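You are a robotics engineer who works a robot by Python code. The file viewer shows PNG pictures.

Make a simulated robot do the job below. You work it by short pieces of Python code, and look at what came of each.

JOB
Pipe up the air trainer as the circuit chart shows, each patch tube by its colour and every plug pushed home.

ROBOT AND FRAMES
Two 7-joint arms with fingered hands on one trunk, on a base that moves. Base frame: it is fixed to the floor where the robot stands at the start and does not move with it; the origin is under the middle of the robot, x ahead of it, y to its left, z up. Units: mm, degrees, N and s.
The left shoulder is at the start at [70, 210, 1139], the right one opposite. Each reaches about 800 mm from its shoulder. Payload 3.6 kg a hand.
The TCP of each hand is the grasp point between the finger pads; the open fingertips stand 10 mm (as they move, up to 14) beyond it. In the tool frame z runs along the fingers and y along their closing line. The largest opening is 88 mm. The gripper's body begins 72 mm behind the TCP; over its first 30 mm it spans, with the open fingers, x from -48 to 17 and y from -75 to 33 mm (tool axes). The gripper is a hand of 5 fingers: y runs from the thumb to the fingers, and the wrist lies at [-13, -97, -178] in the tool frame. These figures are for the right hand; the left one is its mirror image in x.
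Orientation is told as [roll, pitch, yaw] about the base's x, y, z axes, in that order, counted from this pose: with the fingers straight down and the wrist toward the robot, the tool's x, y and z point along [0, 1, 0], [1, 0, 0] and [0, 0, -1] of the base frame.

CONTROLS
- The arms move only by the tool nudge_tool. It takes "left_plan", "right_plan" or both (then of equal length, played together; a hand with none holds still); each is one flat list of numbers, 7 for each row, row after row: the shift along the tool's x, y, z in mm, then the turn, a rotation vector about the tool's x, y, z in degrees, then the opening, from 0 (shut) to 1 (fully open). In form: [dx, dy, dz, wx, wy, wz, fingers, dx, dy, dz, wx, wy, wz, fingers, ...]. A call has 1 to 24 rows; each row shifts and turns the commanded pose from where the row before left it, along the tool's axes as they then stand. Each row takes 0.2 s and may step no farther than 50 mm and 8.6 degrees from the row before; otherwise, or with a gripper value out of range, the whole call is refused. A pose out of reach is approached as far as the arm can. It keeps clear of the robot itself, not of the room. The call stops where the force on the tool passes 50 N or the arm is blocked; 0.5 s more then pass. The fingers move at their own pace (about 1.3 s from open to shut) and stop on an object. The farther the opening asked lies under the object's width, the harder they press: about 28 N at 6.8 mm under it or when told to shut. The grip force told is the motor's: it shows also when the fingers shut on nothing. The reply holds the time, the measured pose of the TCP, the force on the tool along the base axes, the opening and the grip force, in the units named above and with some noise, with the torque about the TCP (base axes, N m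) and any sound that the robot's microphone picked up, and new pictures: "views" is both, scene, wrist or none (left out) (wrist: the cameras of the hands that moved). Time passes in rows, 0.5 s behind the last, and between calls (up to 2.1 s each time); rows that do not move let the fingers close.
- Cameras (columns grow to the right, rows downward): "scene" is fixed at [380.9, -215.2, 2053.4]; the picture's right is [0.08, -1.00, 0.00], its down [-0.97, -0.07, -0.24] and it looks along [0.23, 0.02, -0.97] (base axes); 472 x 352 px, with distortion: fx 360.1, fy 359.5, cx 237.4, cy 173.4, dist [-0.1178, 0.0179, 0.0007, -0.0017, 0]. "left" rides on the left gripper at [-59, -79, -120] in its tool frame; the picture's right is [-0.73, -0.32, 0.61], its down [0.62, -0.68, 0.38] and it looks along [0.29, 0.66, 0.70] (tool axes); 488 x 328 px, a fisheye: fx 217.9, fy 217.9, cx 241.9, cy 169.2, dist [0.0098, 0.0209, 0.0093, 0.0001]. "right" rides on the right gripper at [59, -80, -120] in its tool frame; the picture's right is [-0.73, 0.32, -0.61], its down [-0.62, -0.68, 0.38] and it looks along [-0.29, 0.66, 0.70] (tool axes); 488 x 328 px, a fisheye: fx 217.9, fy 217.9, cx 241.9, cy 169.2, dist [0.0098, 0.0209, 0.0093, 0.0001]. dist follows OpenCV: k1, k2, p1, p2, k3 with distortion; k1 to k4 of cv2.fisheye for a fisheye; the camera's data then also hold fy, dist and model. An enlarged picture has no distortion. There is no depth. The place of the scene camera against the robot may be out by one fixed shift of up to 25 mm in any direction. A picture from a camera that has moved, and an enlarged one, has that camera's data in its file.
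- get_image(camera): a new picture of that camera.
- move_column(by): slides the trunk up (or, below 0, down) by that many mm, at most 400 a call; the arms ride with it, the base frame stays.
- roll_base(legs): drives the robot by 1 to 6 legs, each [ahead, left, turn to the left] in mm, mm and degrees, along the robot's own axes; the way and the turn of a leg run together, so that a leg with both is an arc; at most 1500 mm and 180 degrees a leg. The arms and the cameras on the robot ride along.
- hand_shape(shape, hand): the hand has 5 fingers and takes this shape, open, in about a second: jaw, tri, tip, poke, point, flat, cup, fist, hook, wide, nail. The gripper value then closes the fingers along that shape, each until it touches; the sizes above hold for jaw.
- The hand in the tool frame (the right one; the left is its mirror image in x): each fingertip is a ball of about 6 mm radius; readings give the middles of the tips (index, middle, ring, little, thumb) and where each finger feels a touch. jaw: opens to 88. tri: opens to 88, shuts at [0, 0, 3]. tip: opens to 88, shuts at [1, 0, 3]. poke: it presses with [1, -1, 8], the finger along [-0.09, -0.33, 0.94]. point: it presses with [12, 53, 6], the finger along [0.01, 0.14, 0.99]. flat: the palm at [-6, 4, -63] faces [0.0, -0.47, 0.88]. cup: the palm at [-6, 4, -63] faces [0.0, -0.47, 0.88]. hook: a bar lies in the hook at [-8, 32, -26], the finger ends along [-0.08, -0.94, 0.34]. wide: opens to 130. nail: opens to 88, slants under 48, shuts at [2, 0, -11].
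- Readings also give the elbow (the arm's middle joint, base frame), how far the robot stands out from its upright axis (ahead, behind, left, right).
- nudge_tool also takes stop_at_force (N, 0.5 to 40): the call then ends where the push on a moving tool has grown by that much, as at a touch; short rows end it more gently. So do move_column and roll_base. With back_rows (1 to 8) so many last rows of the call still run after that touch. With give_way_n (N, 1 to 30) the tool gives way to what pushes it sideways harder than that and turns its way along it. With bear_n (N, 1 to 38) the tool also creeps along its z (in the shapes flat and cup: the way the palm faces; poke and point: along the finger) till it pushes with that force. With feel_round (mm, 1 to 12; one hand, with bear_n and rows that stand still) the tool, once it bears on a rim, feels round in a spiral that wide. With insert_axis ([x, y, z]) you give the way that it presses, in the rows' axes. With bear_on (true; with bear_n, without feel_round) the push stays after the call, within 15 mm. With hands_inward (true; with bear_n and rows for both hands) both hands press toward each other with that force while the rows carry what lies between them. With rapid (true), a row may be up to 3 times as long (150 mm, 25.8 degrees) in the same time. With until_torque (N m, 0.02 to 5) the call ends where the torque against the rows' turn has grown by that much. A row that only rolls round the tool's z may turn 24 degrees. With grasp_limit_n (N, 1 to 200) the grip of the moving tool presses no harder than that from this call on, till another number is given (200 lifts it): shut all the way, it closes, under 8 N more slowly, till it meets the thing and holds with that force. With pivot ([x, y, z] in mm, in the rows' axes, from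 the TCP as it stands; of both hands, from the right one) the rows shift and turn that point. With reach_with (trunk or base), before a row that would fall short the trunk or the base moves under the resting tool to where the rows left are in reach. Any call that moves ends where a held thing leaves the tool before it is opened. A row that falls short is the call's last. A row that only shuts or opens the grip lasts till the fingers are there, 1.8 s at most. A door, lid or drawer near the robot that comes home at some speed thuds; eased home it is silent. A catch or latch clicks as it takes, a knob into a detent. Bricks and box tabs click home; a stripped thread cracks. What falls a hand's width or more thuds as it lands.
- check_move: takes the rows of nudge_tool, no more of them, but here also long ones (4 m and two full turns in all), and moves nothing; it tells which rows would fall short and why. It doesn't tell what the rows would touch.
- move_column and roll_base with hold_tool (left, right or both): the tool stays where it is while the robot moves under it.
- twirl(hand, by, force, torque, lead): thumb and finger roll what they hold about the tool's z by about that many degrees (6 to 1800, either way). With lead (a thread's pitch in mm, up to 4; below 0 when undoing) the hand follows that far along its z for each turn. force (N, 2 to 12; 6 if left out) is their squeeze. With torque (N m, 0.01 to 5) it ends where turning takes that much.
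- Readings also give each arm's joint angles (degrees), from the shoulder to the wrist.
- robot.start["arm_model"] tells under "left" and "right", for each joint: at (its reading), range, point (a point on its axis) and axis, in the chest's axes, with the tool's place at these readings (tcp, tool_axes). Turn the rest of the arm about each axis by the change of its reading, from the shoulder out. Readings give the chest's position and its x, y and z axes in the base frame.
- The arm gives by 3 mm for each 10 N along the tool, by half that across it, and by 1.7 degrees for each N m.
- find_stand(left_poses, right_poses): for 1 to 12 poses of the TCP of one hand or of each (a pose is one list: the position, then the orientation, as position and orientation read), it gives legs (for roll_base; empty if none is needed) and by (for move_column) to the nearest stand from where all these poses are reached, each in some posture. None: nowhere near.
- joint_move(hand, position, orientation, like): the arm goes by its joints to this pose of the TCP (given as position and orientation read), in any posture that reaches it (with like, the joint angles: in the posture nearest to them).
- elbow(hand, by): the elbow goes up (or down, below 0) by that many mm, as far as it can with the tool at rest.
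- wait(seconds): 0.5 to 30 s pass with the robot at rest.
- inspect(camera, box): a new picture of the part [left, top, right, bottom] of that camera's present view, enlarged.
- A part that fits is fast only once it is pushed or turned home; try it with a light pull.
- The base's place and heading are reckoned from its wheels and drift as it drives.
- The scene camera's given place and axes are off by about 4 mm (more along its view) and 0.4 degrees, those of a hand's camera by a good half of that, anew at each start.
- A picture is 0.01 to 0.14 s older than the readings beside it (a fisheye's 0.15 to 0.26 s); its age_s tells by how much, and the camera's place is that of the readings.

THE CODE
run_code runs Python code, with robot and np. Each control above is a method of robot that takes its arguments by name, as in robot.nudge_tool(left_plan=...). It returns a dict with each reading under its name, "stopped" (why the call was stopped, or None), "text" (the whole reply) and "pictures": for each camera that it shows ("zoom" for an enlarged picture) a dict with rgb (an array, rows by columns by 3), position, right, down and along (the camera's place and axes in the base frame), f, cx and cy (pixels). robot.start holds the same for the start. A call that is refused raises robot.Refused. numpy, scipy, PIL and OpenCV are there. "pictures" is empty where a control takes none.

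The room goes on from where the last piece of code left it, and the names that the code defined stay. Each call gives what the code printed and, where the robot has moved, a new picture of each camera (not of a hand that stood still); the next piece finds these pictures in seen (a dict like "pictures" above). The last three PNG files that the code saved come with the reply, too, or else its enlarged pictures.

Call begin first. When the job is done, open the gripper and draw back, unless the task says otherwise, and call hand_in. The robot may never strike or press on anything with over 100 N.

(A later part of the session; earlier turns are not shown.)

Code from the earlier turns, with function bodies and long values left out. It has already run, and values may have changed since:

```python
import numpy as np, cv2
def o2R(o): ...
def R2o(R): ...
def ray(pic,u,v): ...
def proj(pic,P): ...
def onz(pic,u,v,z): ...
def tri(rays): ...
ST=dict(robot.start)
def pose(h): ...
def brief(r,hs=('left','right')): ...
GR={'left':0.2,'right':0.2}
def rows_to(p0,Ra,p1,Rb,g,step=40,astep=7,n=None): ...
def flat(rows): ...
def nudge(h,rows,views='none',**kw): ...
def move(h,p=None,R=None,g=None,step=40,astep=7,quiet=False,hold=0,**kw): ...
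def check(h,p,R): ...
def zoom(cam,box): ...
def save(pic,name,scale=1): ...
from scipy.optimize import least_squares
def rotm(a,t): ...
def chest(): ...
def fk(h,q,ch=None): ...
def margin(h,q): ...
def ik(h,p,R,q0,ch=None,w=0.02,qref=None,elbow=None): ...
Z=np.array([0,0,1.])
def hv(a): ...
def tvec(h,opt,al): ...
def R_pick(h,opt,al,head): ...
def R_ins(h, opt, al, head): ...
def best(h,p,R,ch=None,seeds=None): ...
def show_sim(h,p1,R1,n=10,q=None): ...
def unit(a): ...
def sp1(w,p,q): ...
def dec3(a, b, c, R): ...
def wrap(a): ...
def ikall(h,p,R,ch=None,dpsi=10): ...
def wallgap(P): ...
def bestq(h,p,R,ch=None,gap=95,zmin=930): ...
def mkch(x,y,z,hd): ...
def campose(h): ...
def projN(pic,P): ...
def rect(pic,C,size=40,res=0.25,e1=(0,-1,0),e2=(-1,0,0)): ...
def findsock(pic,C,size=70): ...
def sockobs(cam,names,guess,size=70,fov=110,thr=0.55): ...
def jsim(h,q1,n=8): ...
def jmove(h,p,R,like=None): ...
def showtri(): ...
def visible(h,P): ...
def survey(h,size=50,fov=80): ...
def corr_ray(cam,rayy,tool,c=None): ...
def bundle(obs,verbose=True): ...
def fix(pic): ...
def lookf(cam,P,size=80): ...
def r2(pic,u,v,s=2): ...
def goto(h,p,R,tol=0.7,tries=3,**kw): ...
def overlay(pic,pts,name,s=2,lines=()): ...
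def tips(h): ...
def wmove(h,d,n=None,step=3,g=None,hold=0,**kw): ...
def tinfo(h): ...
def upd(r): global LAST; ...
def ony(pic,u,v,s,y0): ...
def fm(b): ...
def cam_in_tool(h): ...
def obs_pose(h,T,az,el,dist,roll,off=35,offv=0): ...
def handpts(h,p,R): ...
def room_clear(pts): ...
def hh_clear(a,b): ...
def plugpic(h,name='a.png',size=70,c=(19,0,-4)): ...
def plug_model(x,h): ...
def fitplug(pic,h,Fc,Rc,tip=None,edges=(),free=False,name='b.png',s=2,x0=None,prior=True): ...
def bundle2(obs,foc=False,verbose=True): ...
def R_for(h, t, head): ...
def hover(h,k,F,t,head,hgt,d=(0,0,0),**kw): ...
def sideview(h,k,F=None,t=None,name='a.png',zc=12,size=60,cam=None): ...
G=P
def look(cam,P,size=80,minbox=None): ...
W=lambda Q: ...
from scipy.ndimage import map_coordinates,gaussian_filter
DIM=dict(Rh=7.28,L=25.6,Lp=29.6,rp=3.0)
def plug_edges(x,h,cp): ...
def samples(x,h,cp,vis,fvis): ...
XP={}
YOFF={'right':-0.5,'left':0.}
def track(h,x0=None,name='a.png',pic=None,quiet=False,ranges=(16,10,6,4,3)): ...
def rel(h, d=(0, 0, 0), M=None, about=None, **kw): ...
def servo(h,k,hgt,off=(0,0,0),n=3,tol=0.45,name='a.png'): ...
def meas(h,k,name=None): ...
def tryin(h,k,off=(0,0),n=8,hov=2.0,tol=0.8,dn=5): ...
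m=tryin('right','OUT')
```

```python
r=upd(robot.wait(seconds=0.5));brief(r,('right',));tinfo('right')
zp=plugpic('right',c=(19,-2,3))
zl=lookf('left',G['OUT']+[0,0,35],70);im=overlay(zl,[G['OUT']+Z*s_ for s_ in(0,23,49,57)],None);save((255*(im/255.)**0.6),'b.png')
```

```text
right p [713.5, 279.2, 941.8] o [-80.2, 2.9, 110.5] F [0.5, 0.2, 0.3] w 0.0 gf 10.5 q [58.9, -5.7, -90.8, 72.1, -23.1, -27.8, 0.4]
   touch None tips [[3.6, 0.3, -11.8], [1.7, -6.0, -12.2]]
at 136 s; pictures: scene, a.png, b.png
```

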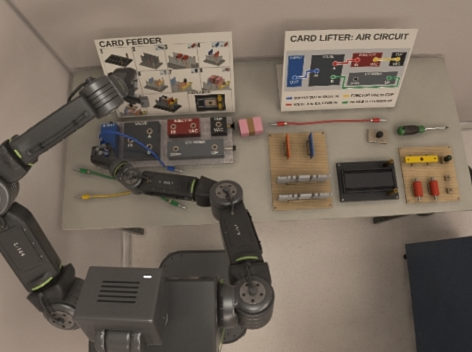

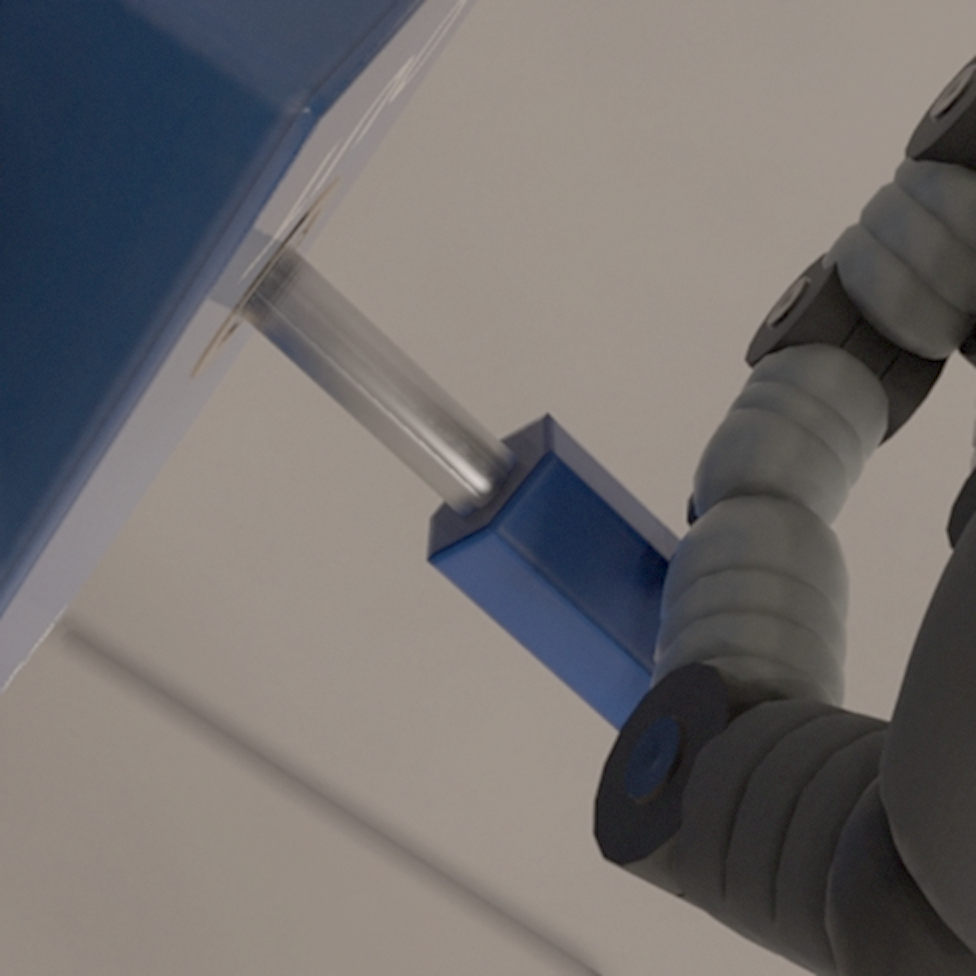

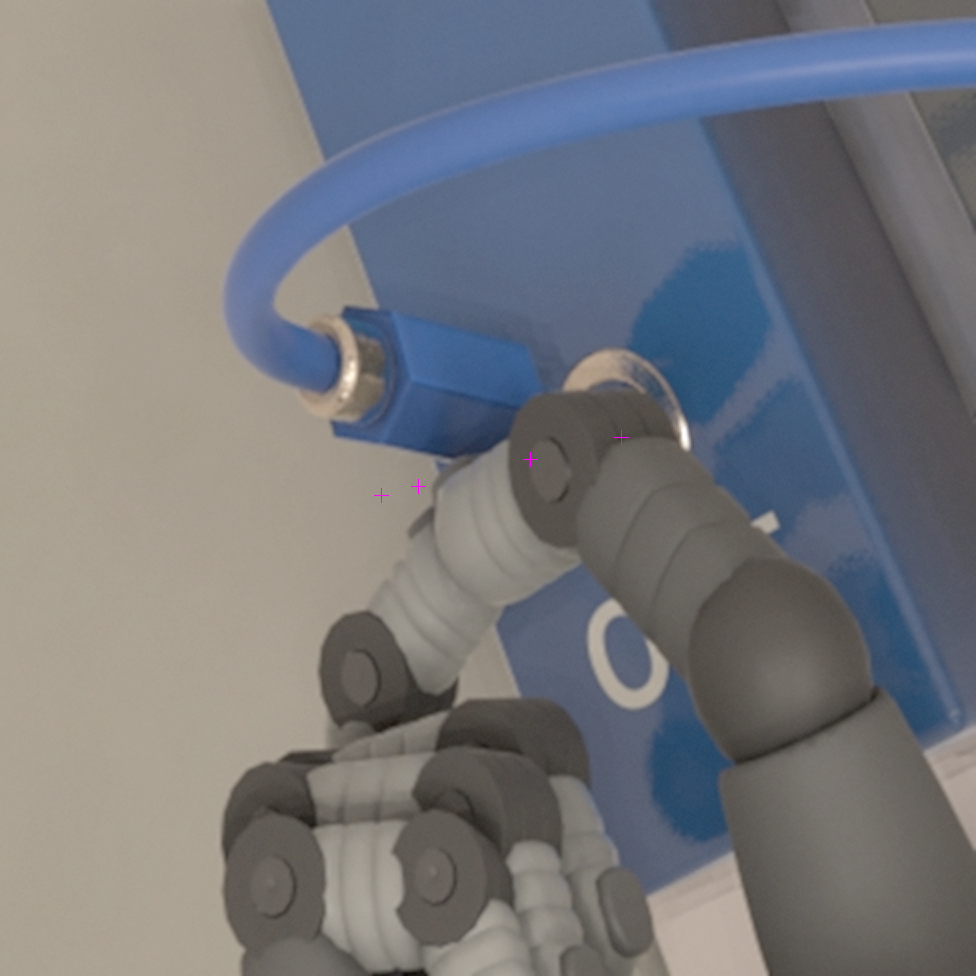

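```python
F,t=fitplug(zp,'right',Fc={0:(548,414),1:(551,452),2:(495,529),3:(429,559)},Rc={},edges=[(296,252),(503,441),(246,318),(450,504)],name=None,prior=False,x0=[15,-3,8,95,5])
p,R=zp['tool'];print(p+R@F-G['OUT'],R@t)
r=wmove('right',20*hv(200)+[0,0,2],step=4)
r=upd(robot.hand_shape(shape='tip',hand='right'));GR['right']=0.35
r=wmove('right',[0,0,0],n=1,hold=1,grasp_limit_n=8)
zp=lookf('right',G['OUT']+[3,0,25],75);save((255*(cv2.resize(zp['rgb'],None,fx=2,fy=2,interpolation=cv2.INTER_CUBIC)/255.)**0.6),'a.png')
zl=lookf('left',G['OUT']+[0,0,35],70);im=overlay(zl,[G['OUT']+Z*s_ for s_ in(0,23,49,57)],None);save((255*(im/255.)**0.6),'b.png')
```

```text
x [ 18.91  -5.01   3.22  96.12   2.36 -19.8 ] sd [0.47 0.84 1.41 1.23 0.8  1.05] rms 0.66
tip [48.32 -3.79  0.07] t [ 0.99  0.04 -0.11]
[ 5.31  0.72 23.25] [-0.25 -0.1  -0.96]
right p [693.9, 270.7, 946.0] o [-80.2, 2.9, 110.7] F [0.2, -0.2, -1.1] w 0.0 gf 11.1 q [58.5, -3.6, -91.6, 78.4, -22.0, -32.1, -1.1]
right p [693.7, 271.1, 945.7] o [-80.2, 2.9, 110.6] F [0.4, 0.5, 0.1] w 32.3 gf 0.0 q [58.5, -3.6, -91.6, 78.3, -22.1, -32.1, -1.1]
at 141 s; pictures: scene, right, a.png, b.png
```

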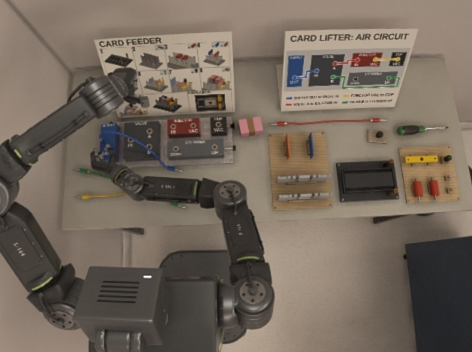

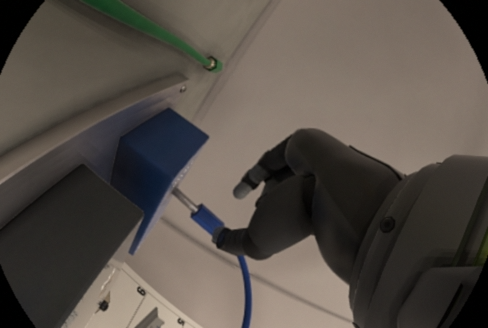

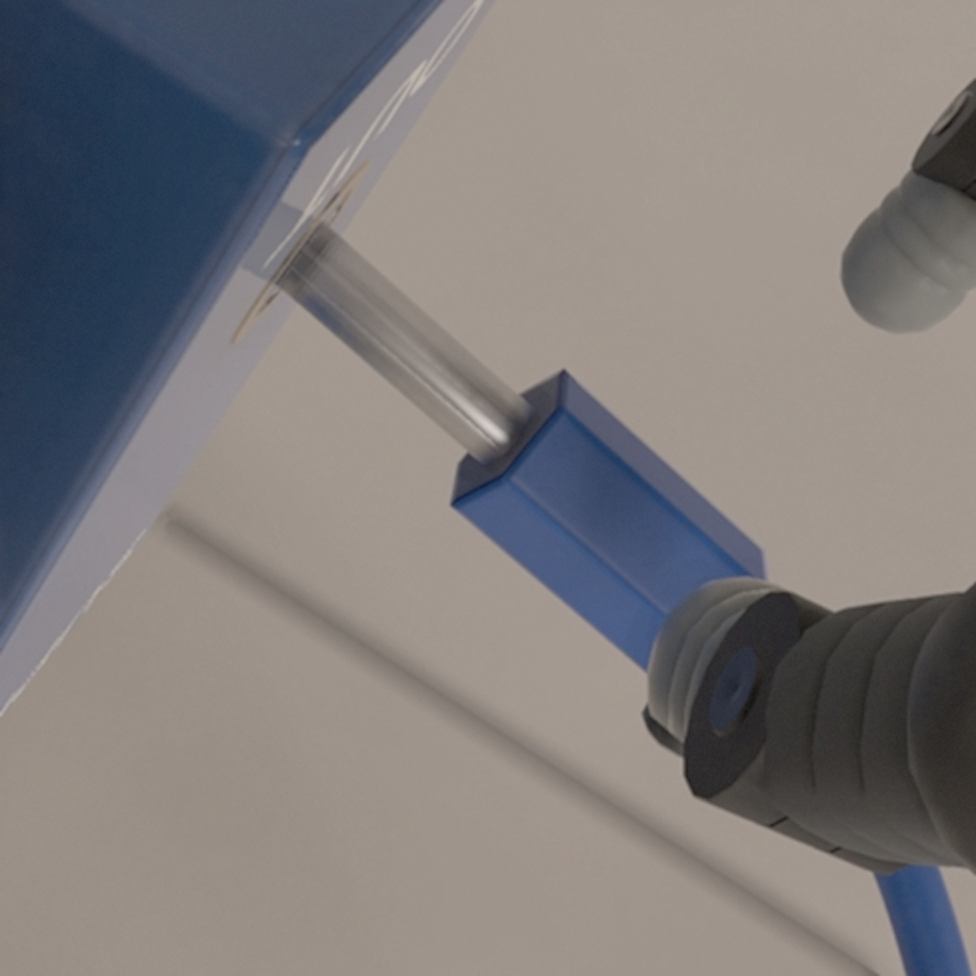

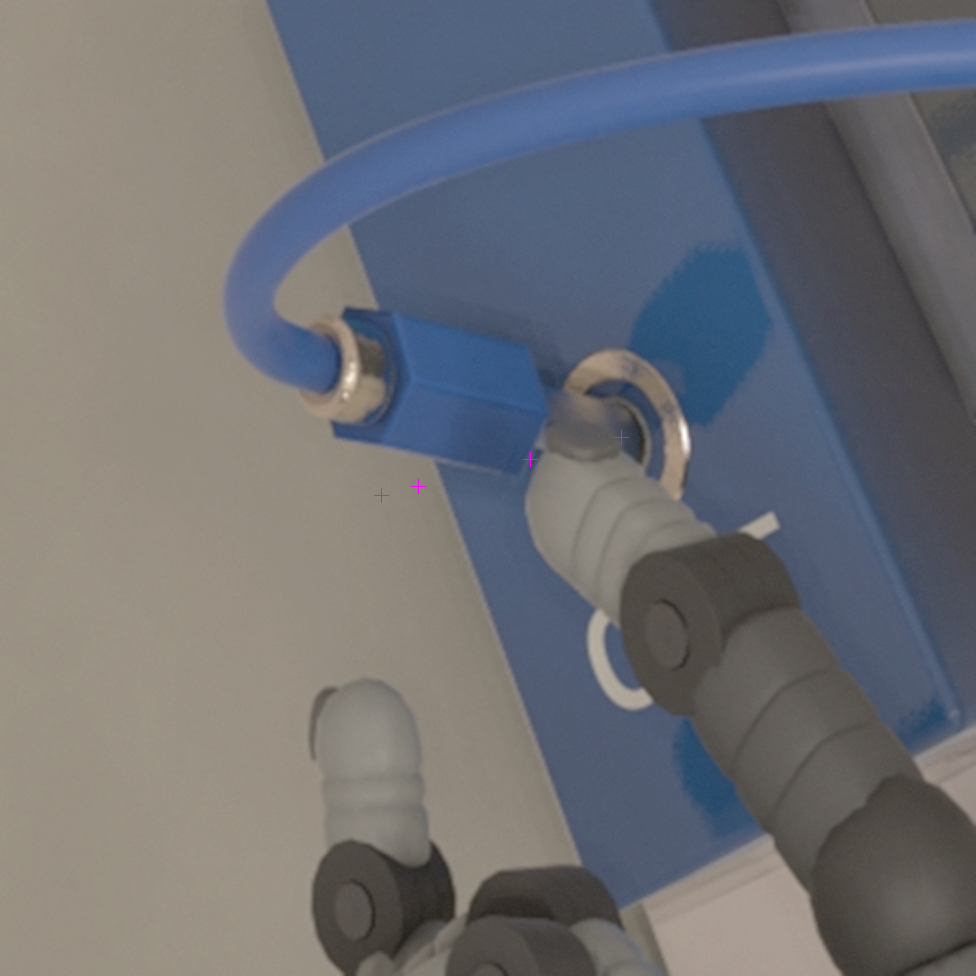

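```python
def onzs(pic,u,v,z,s=2):
    o,d=r2(pic,u,v,s);return o+d*(z-o[2])/d[2]
a=onzs(zl,362,376,G['OUT'][2]+47.9);b=onzs(zl,497,408,G['OUT'][2]+23.3);print(a-G['OUT'],b-G['OUT'])
F,t=fitplug(zp,'right',Fc={0:(565,370),1:(561,408),2:(507,475),3:(451,504)},Rc={0:(762,550)},edges=[(331,227),(524,400),(281,287),(470,454)],name=None,prior=False,x0=[15,-3,20,95,5])
p,R=zp['tool'];print(p+R@F-G['OUT'],R@t)
gp=(a*15+b*10.6)/25.6
Rg=R_ins('right','C',58,200);PIN=np.array([1,-1,0.5])
pg=gp-Rg@PIN
goto('right',pg-22*Rg[:,2],Rg,tries=1,step=6,astep=4)
goto('right',pg,Rg,tries=2,step=4,stop_at_force=3);tinfo('right')
zp=plugpic('right',c=(12,0,8))
zl=lookf('left',G['OUT']+[0,0,35],70);im=overlay(zl,[gp],None);save((255*(im/255.)**0.6),'b.png')
```

```text
[11.77  4.36 47.9 ] [ 5.83  2.43 23.3 ]
x [ 18.74  -5.75  23.36  95.4    3.29 -19.04] sd [0.44 0.69 1.35 0.81 0.44 1.04] rms 0.69
tip [48.16 -4.05 20.57] t [ 0.99  0.06 -0.09]
[ 5.16  0.12 22.46] [-0.25 -0.08 -0.96]
right p [703.4, 268.9, 950.0] o [-58.2, -0.1, 110.1] F [-0.2, -0.1, -0.4] w 32.9 gf 0.0 q [71.0, -4.6, -93.7, 76.5, 20.3, -31.6, -10.5]
   err [ 0.77 -1.23 -0.25] elbow [561.6, -158.7, 1099.1] gap 629
right p [718.3, 275.0, 937.2] o [-57.9, 0.5, 110.1] F [0.5, 1.0, 0.6] w 32.9 gf 0.0 q [71.2, -6.9, -95.1, 69.9, 22.6, -27.6, -12.3]
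   err [-1.87 -1.51 -1.39] elbow [557.6, -146.3, 1099.8] gap 617
   touch None tips [[-0.4, 21.1, 2.9], [0.0, -22.0, 1.4]]
at 145 s; pictures: scene, right, a.png, b.png
```

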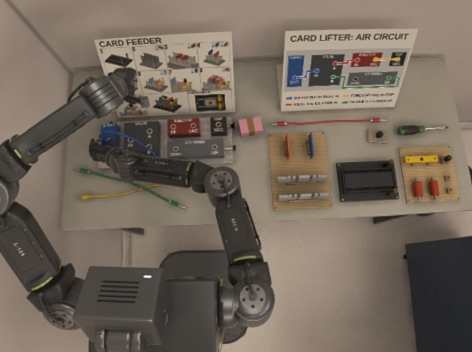

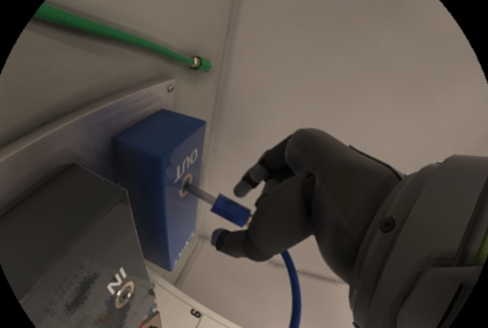

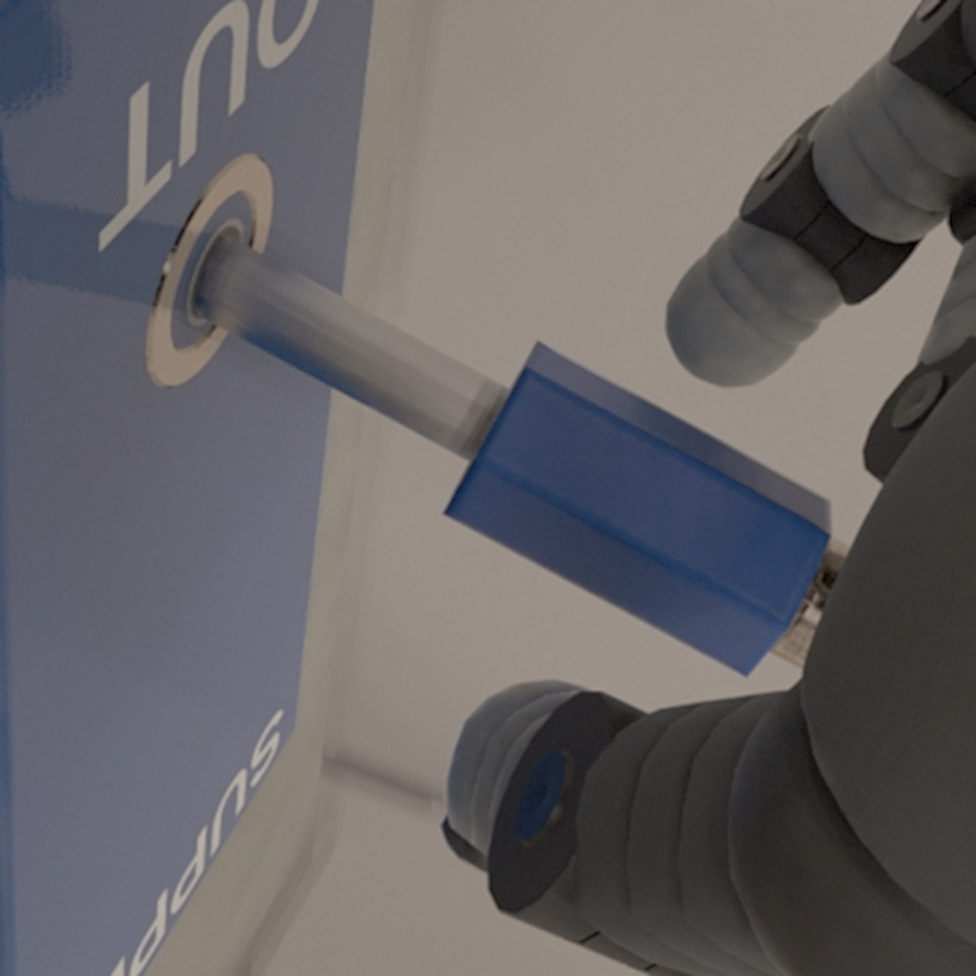

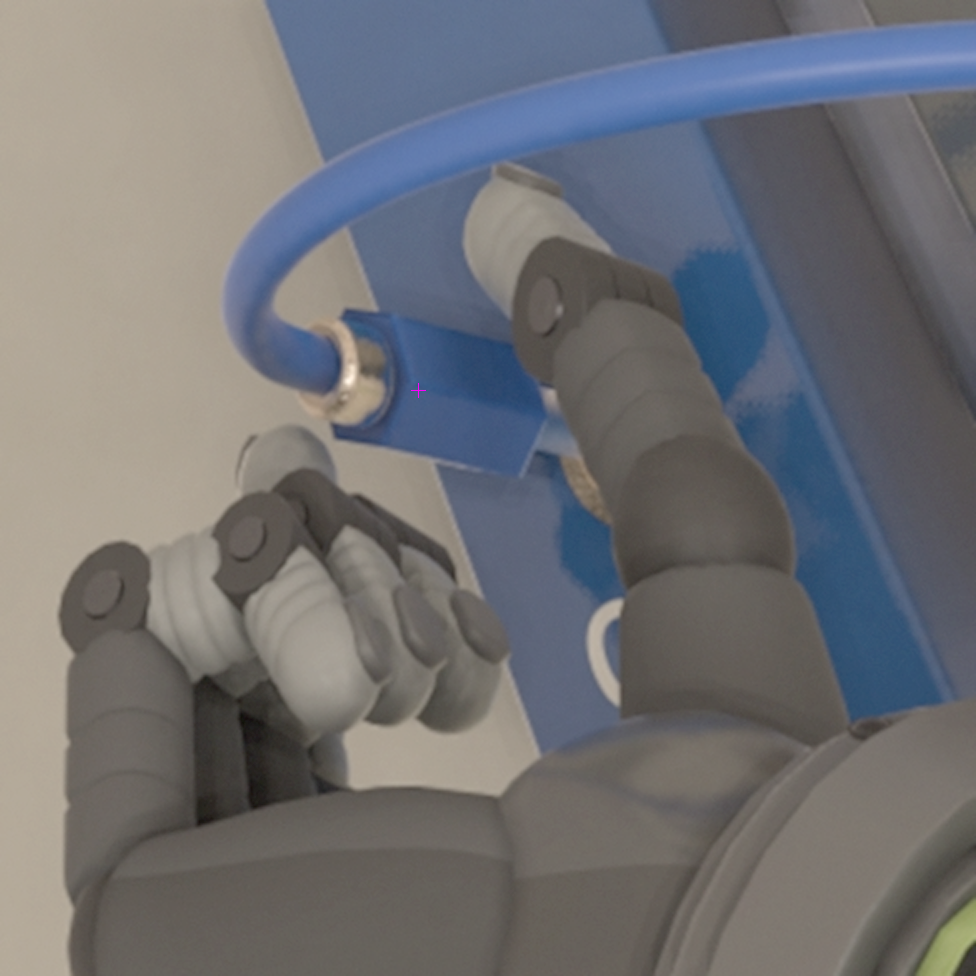

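```python
r=wmove('right',[0,0,0],g=0.0,n=1,hold=2,grasp_limit_n=8);tinfo('right')
p,R=pose('right');d=G['OUT']-gp;d[2]=0
r=wmove('right',d+[0,0,-1],step=1.5,hold=1);tinfo('right')
zp=plugpic('right',c=(12,0,8))
zl=lookf('left',G['OUT']+[0,0,35],70);im=overlay(zl,[G['OUT']+Z*s_ for s_ in(0,23,49,57)],None);save((255*(im/255.)**0.6),'b.png')
```

```text
right p [718.3, 275.3, 937.2] o [-57.9, 0.4, 110.1] F [-1.2, 1.1, 0.5] w 0.4 gf 7.7 q [71.1, -6.9, -95.1, 69.9, 22.6, -27.5, -12.3]
   touch [[4.6, 5.1, -11.2], None, None, None, [1.2, -8.1, -10.3]] tips [[1.5, 2.8, 2.7], [-0.5, -7.6, 2.5]]
right p [713.8, 274.5, 935.9] o [-57.9, 0.5, 110.0] F [8.3, 6.5, 3.6] w 0.2 gf 8.1 q [70.3, -6.1, -94.4, 72.2, 20.8, -29.3, -11.6]
   touch [[3.3, 4.1, -9.7], None, None, None, [-0.9, -9.4, -9.5]] tips [[1.6, 3.5, 4.0], [-2.2, -7.7, 2.8]]
at 149 s; pictures: scene, right, a.png, b.png
```

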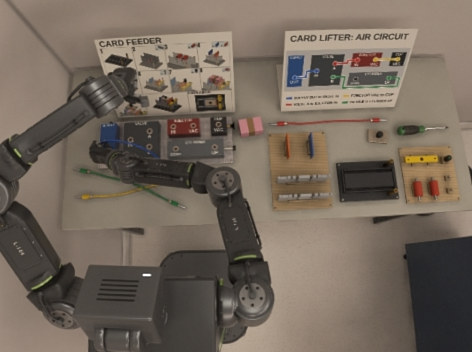

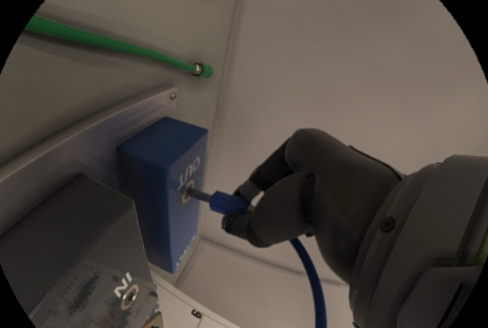

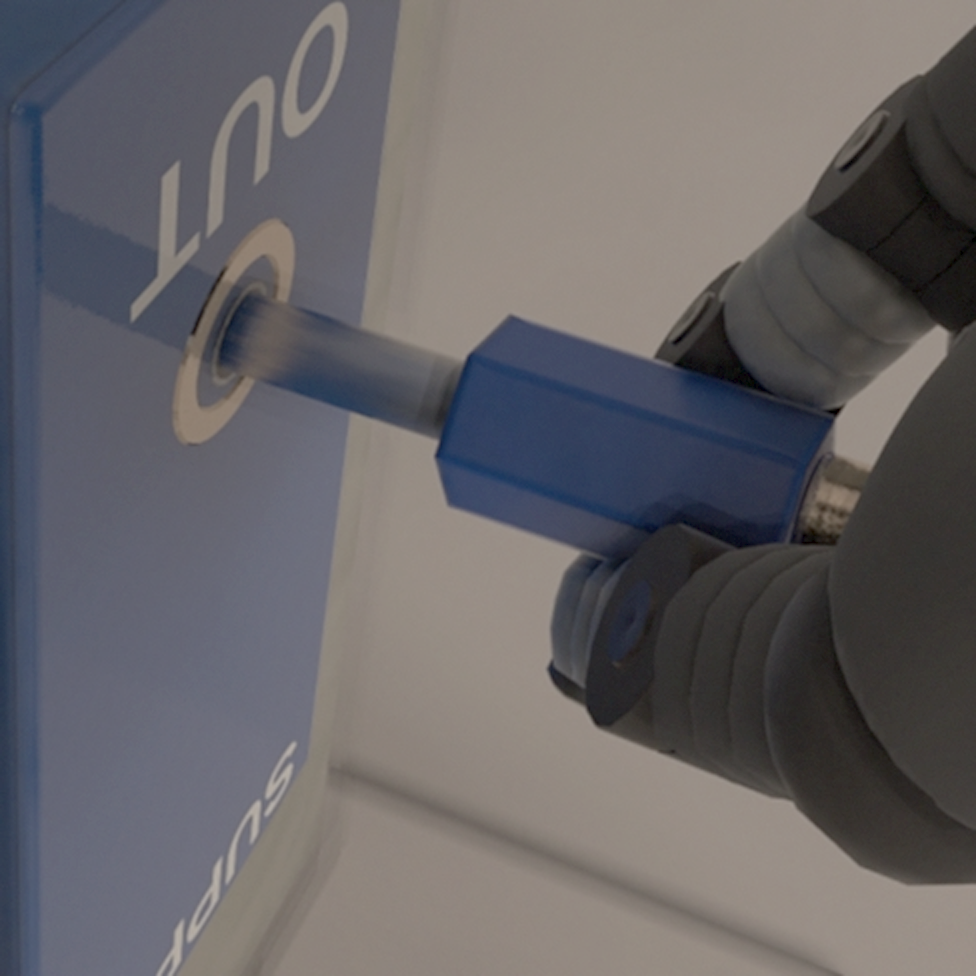

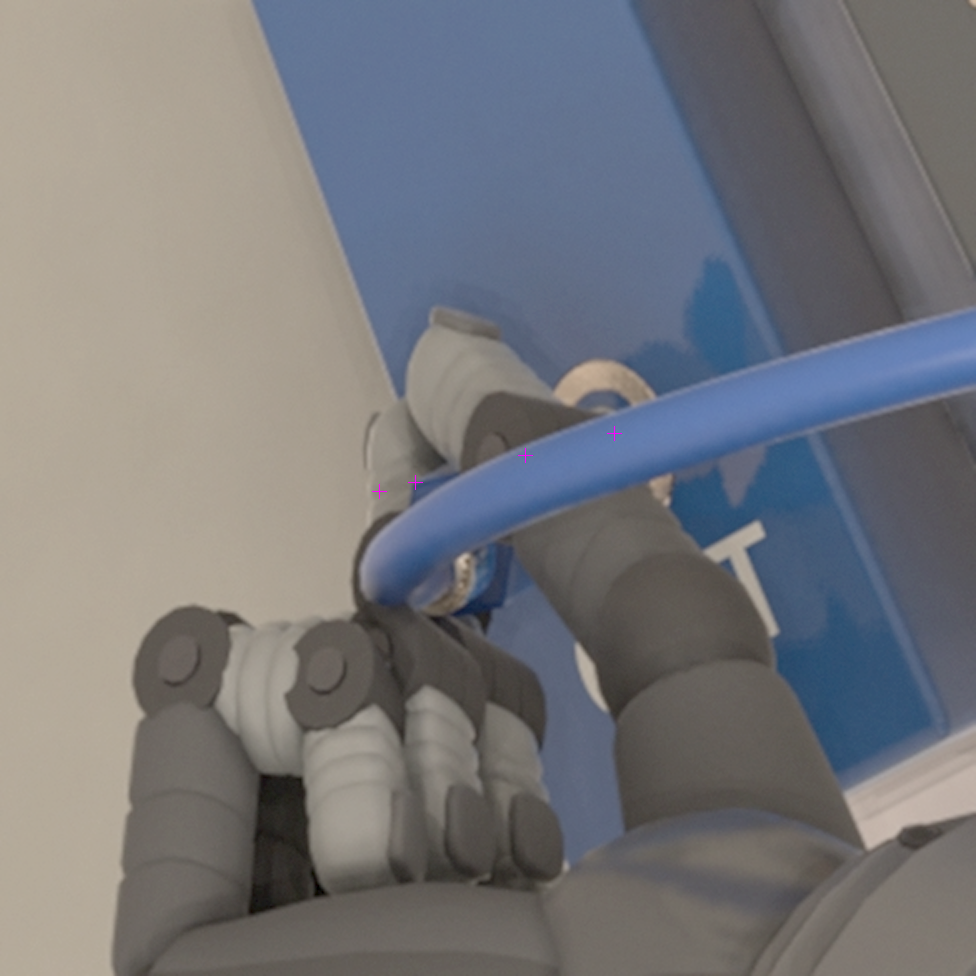

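```python
F,t=fitplug(zp,'right',Fc={0:(511,315),1:(469,357),2:(436,457),3:(448,505)},Rc={0:(834,416),1:(808,468)},edges=[(275,300),(462,360),(255,382),(438,438)],name=None,prior=False,x0=[15,-3,-5,55,5])
p,R=zp['tool'];print(p+R@F-G['OUT'],R@t)
def meanF(h):
    r=upd(robot.wait(seconds=0.5));return np.array(r[h+'_mean force'])
r=wmove('right',[6,4,0],step=1.5);print(meanF('right'));tinfo('right')
zp=plugpic('right',c=(12,0,0))
zl=lookf('left',G['OUT']+[0,0,35],70);im=overlay(zl,[G['OUT']+Z*s_ for s_ in(0,19,45,53)],None);save((255*(im/255.)**0.6),'b.png')
```

```text
x [ 17.47  -2.46   1.27  51.97   0.88 -35.5 ] sd [0.22 0.36 0.57 0.87 0.59 0.84] rms 0.68
tip [40.78 -2.   19.5 ] t [0.79 0.02 0.62]
[-4.24 -2.94 20.46] [ 0.1   0.04 -0.99]
right p [716.1, 275.6, 935.5] o [-57.9, 0.4, 110.1] F [1.5, 1.6, 3.3] w 0.3 gf 8.4 q [70.6, -6.9, -94.8, 70.5, 21.8, -28.2, -12.1]
[0.63 0.89 3.32]
   touch [[4.3, 5.5, -11.5], None, None, None, [-0.8, -9.0, -10.0]] tips [[1.1, 4.4, 2.8], [-2.2, -7.7, 2.8]]
at 151 s; pictures: scene, a.png, b.png
```

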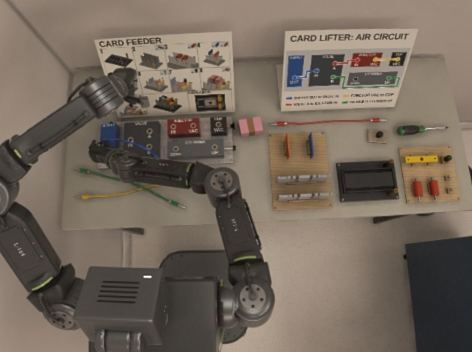

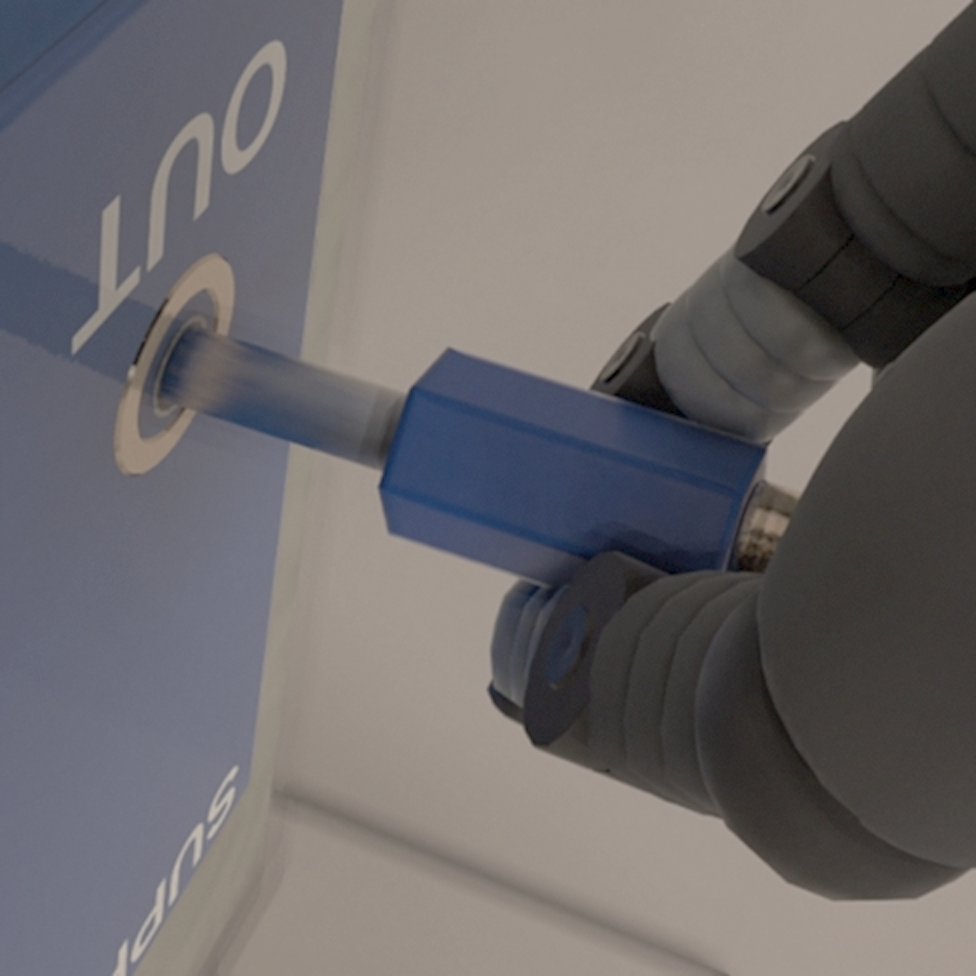

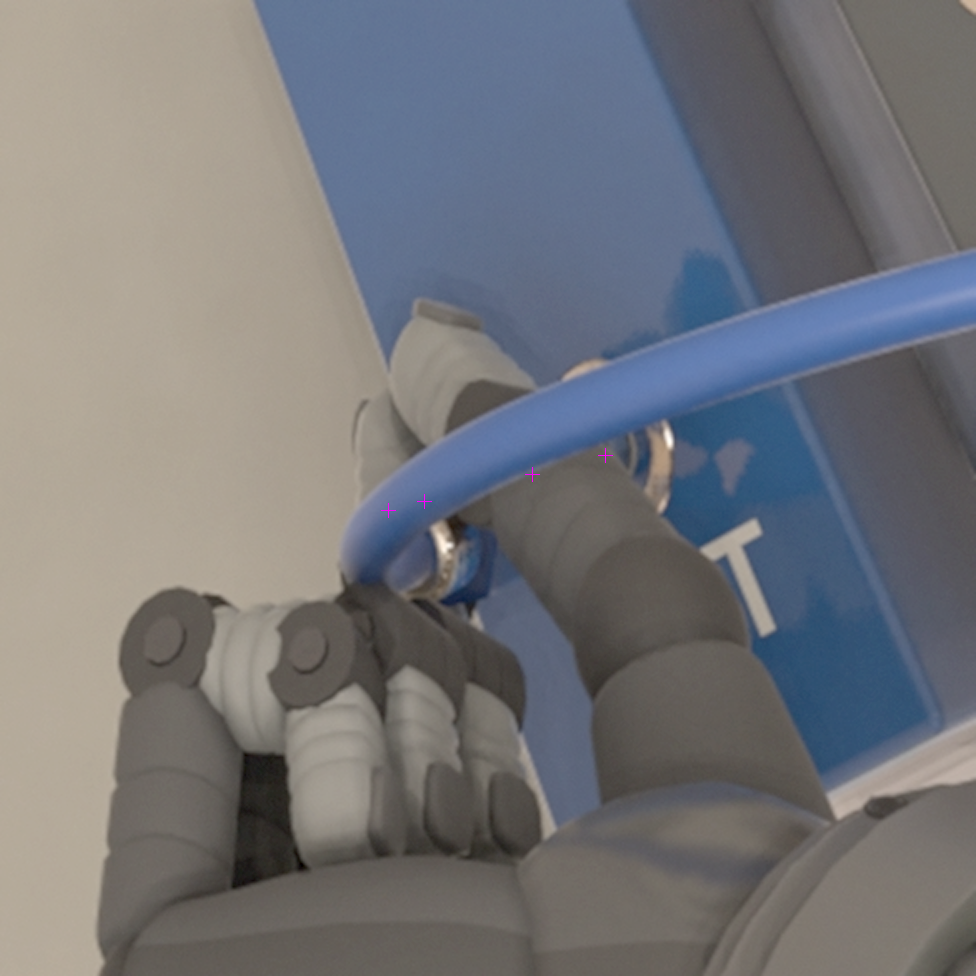

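```python
DIM=dict(Rh=7.4,L=26.,Lp=30.,rp=3.05);YOFF['right']=0.6
r=wmove('right',[2.5,1.2,0],step=1.5,grasp_limit_n=15,hold=2);print(meanF('right'));tinfo('right')
r=wmove('right',[0,0,-12],step=1.0,stop_at_force=10);print(meanF('right'));tinfo('right')
zp=plugpic('right',c=(12,0,0))
sideview('right','OUT',name='b.png')
```

```text
right p [718.3, 277.0, 936.4] o [-57.9, 0.5, 110.1] F [-0.2, -0.1, 2.6] w 0.9 gf 15.1 q [70.8, -7.3, -95.0, 69.4, 22.4, -27.5, -12.4]
[0.05 1.1  2.5 ]
   touch [[3.5, 4.9, -12.3], None, None, None, [0.3, -7.8, -9.4]] tips [[2.0, 0.8, 2.7], [-2.4, -5.9, 0.5]]
right p [717.6, 276.8, 927.8] o [-58.0, 0.3, 110.1] F [3.0, 3.2, 10.0] w 1.0 gf 15.2 q [69.6, -7.5, -95.0, 68.3, 21.3, -26.6, -12.4]
[ 4.34  2.81 10.08]
   touch [[2.6, 4.8, -10.7], None, None, None, [-0.5, -7.8, -11.5]] tips [[2.0, 0.8, 2.7], [-2.6, -5.8, 1.2]]
view dir [0.63 0.78 0.  ] right [ 0.78 -0.63  0.  ] px/mm 15.0 cam [618.45 157.19 941.98]
at 156 s; pictures: scene, right, a.png, b.png
```

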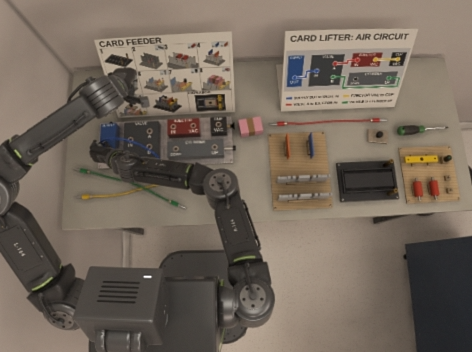

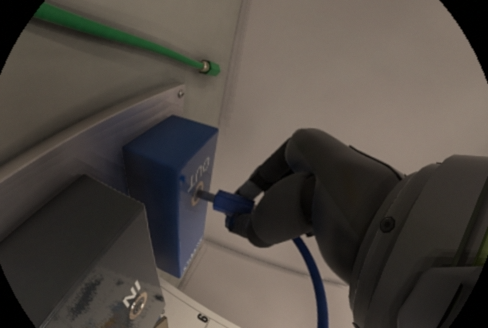

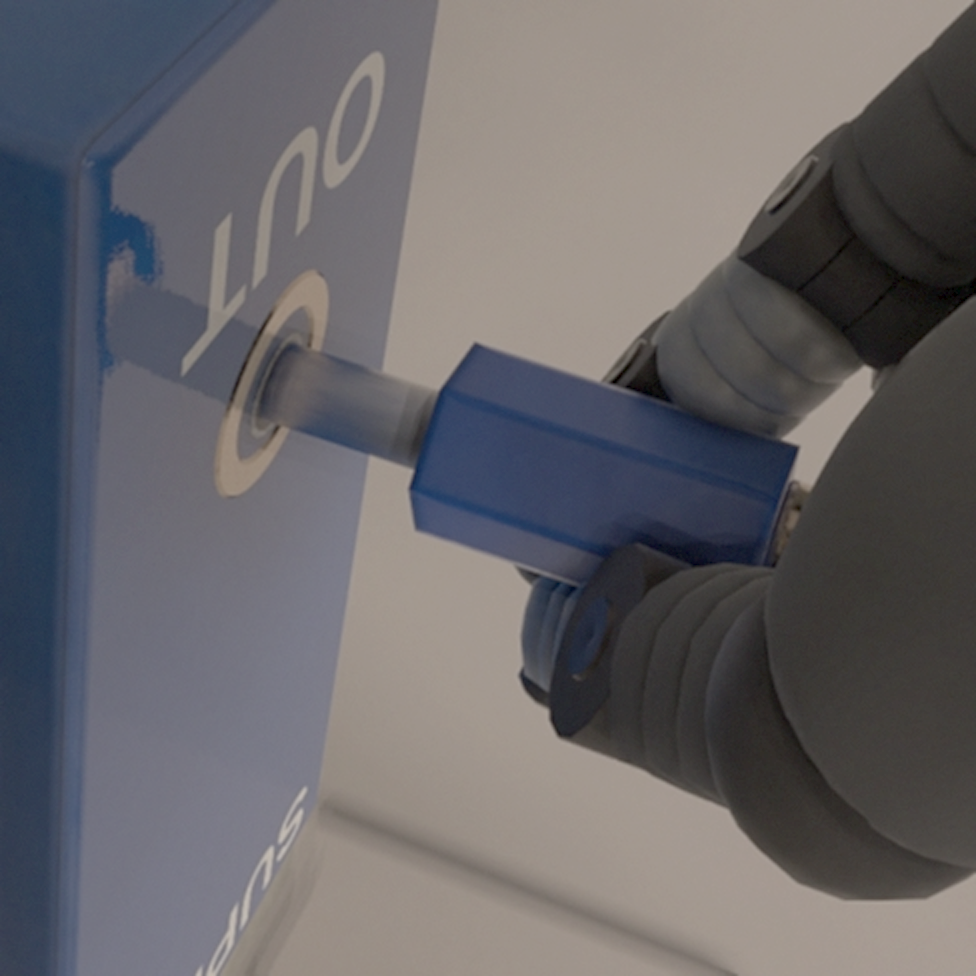

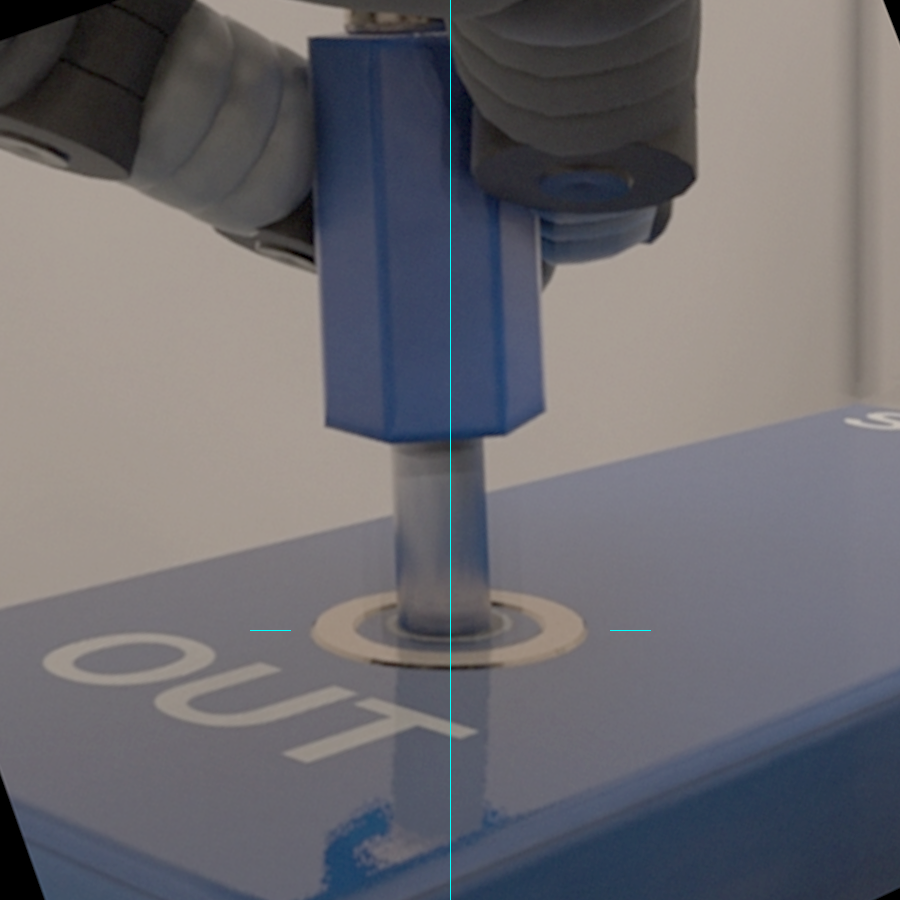

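```python
def push(h,total,fmax=22,st=2.0,k=0.35):
    z0=pose(h)[0][2];Fm=meanF(h)
    for i in range(20):
        lat=np.clip(Fm[:2]*k,-2,2)*(np.linalg.norm(Fm[:2])>1.2)
        p,R=pose(h)
        rows=[list(R.T@np.r_[lat,-st/2])+[0,0,0,GR[h]],list(R.T@np.r_[0,0,-st/2])+[0,0,0,GR[h]]]+[[0,0,0,0,0,0,GR[h]]]*2
        r=nudge(h,rows);Fm=np.array(r.get(h+'_mean force',r[h+'_contact_force']))
        print('  z %.1f'%(pose(h)[0][2]),pose(h)[0][:2],'F',Fm,'w',r[h+'_grip_width'],r['stopped'] or '')
        if r['stopped'] or Fm[2]>fmax or z0-pose(h)[0][2]>total: break
    return Fm
push('right',15,fmax=20)
tinfo('right')
sideview('right','OUT',name='b.png')
```

```text
z 925.4 [718.9 277.2] F [ 3.2   1.26 10.8 ] w 1.0 
  z 924.8 [719.8 277.7] F [ 1.6   0.66 10.57] w 1.0 
  z 924.6 [720.3 278.1] F [ 1.25  0.8  11.73] w 1.0 
  z 921.0 [720.2 277.2] F [ 1.01 -1.   14.79] w 0.7 
  z 919.6 [722.2 278. ] F [-0.22 -1.09 11.8 ] w 0.7 
  z 916.9 [722.  278.6] F [ 0.26 -0.68 11.75] w 0.7 
  z 914.7 [720.7 278.4] F [ 0.03 -1.   11.55] w 0.7 
  z 913.0 [720.9 279.2] F [-0.16 -0.63 11.51] w 0.7 
   >> heard: snap
  z 910.9 [720.5 277.5] F [-0.07 -0.07 11.72] w 0.7 
   touch [[3.2, 4.8, -11.6], None, None, None, [-2.5, -9.4, -14.6]] tips [[1.4, 1.4, 2.1], [-3.6, -5.3, 1.3]]
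view dir [0.62 0.79 0.  ] right [ 0.79 -0.62  0.  ] px/mm 15.0 cam [621.25 158.08 925.39]
at 165 s; pictures: scene, right, b.png
```

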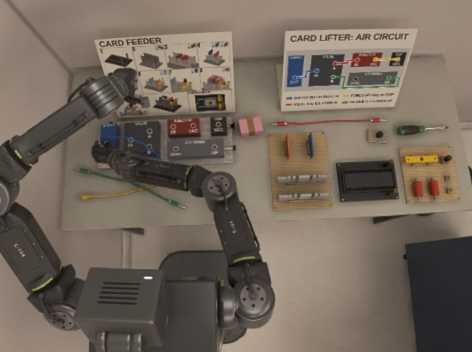

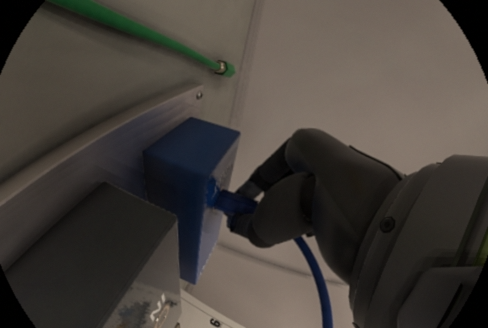

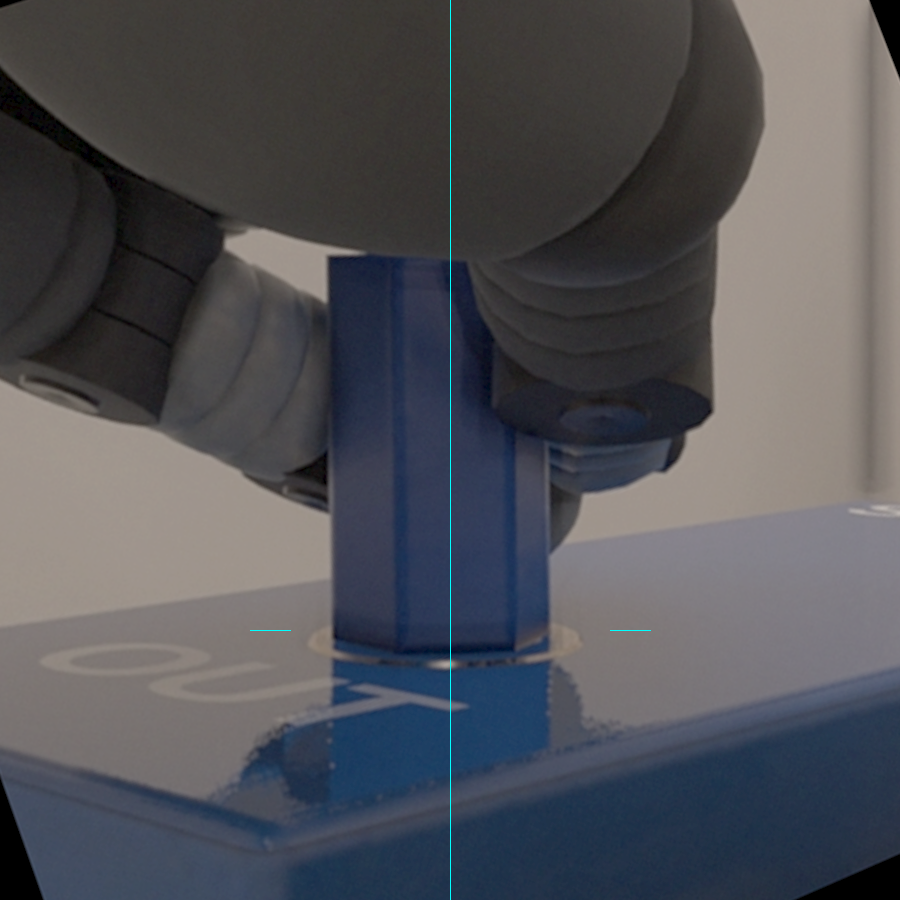

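```python
push('right',2.5,fmax=16,st=1.5)
r=wmove('right',[0,0,3.5],n=2);print(meanF('right'))
r=wmove('right',[0,0,0],g=0.33,n=1,hold=2)
p,R=pose('right')
r=wmove('right',-45*R[:,2]+[0,0,5],step=8)
sideview('right','OUT',name='b.png')
zl=lookf('left',[670,130,880],330);save(zl,'a.png',2)
```

```text
z 910.4 [720.4 277.4] F [ 1.43  0.19 14.99] w 0.7 
  z 911.2 [721.5 277.9] F [ 1.01  0.11 17.53] w 0.8 
right p [721.7, 278.1, 911.7] o [-57.9, 0.3, 110.1] F [0.0, -1.3, 11.4] w 0.8 gf 15.1 q [67.6, -8.7, -95.3, 64.5, 20.2, -24.0, -13.0]
[ 0.15 -1.34 10.35]
right p [719.1, 279.7, 913.0] o [-58.0, 0.5, 110.1] F [-3.9, 0.9, -0.1] w 29.7 gf 0.0 q [67.7, -8.5, -95.0, 65.5, 19.7, -24.9, -12.8]
right p [688.0, 265.4, 936.5] o [-57.9, 0.5, 110.0] F [-0.9, 0.3, -0.3] w 29.6 gf 0.1 q [67.6, -3.7, -92.8, 79.6, 16.9, -34.5, -10.7]
view dir [0.69 0.72 0.  ] right [ 0.72 -0.69  0.  ] px/mm 15.0 cam [587.65 143.09 950.18]
at 173 s; pictures: scene, right, b.png, a.png
```

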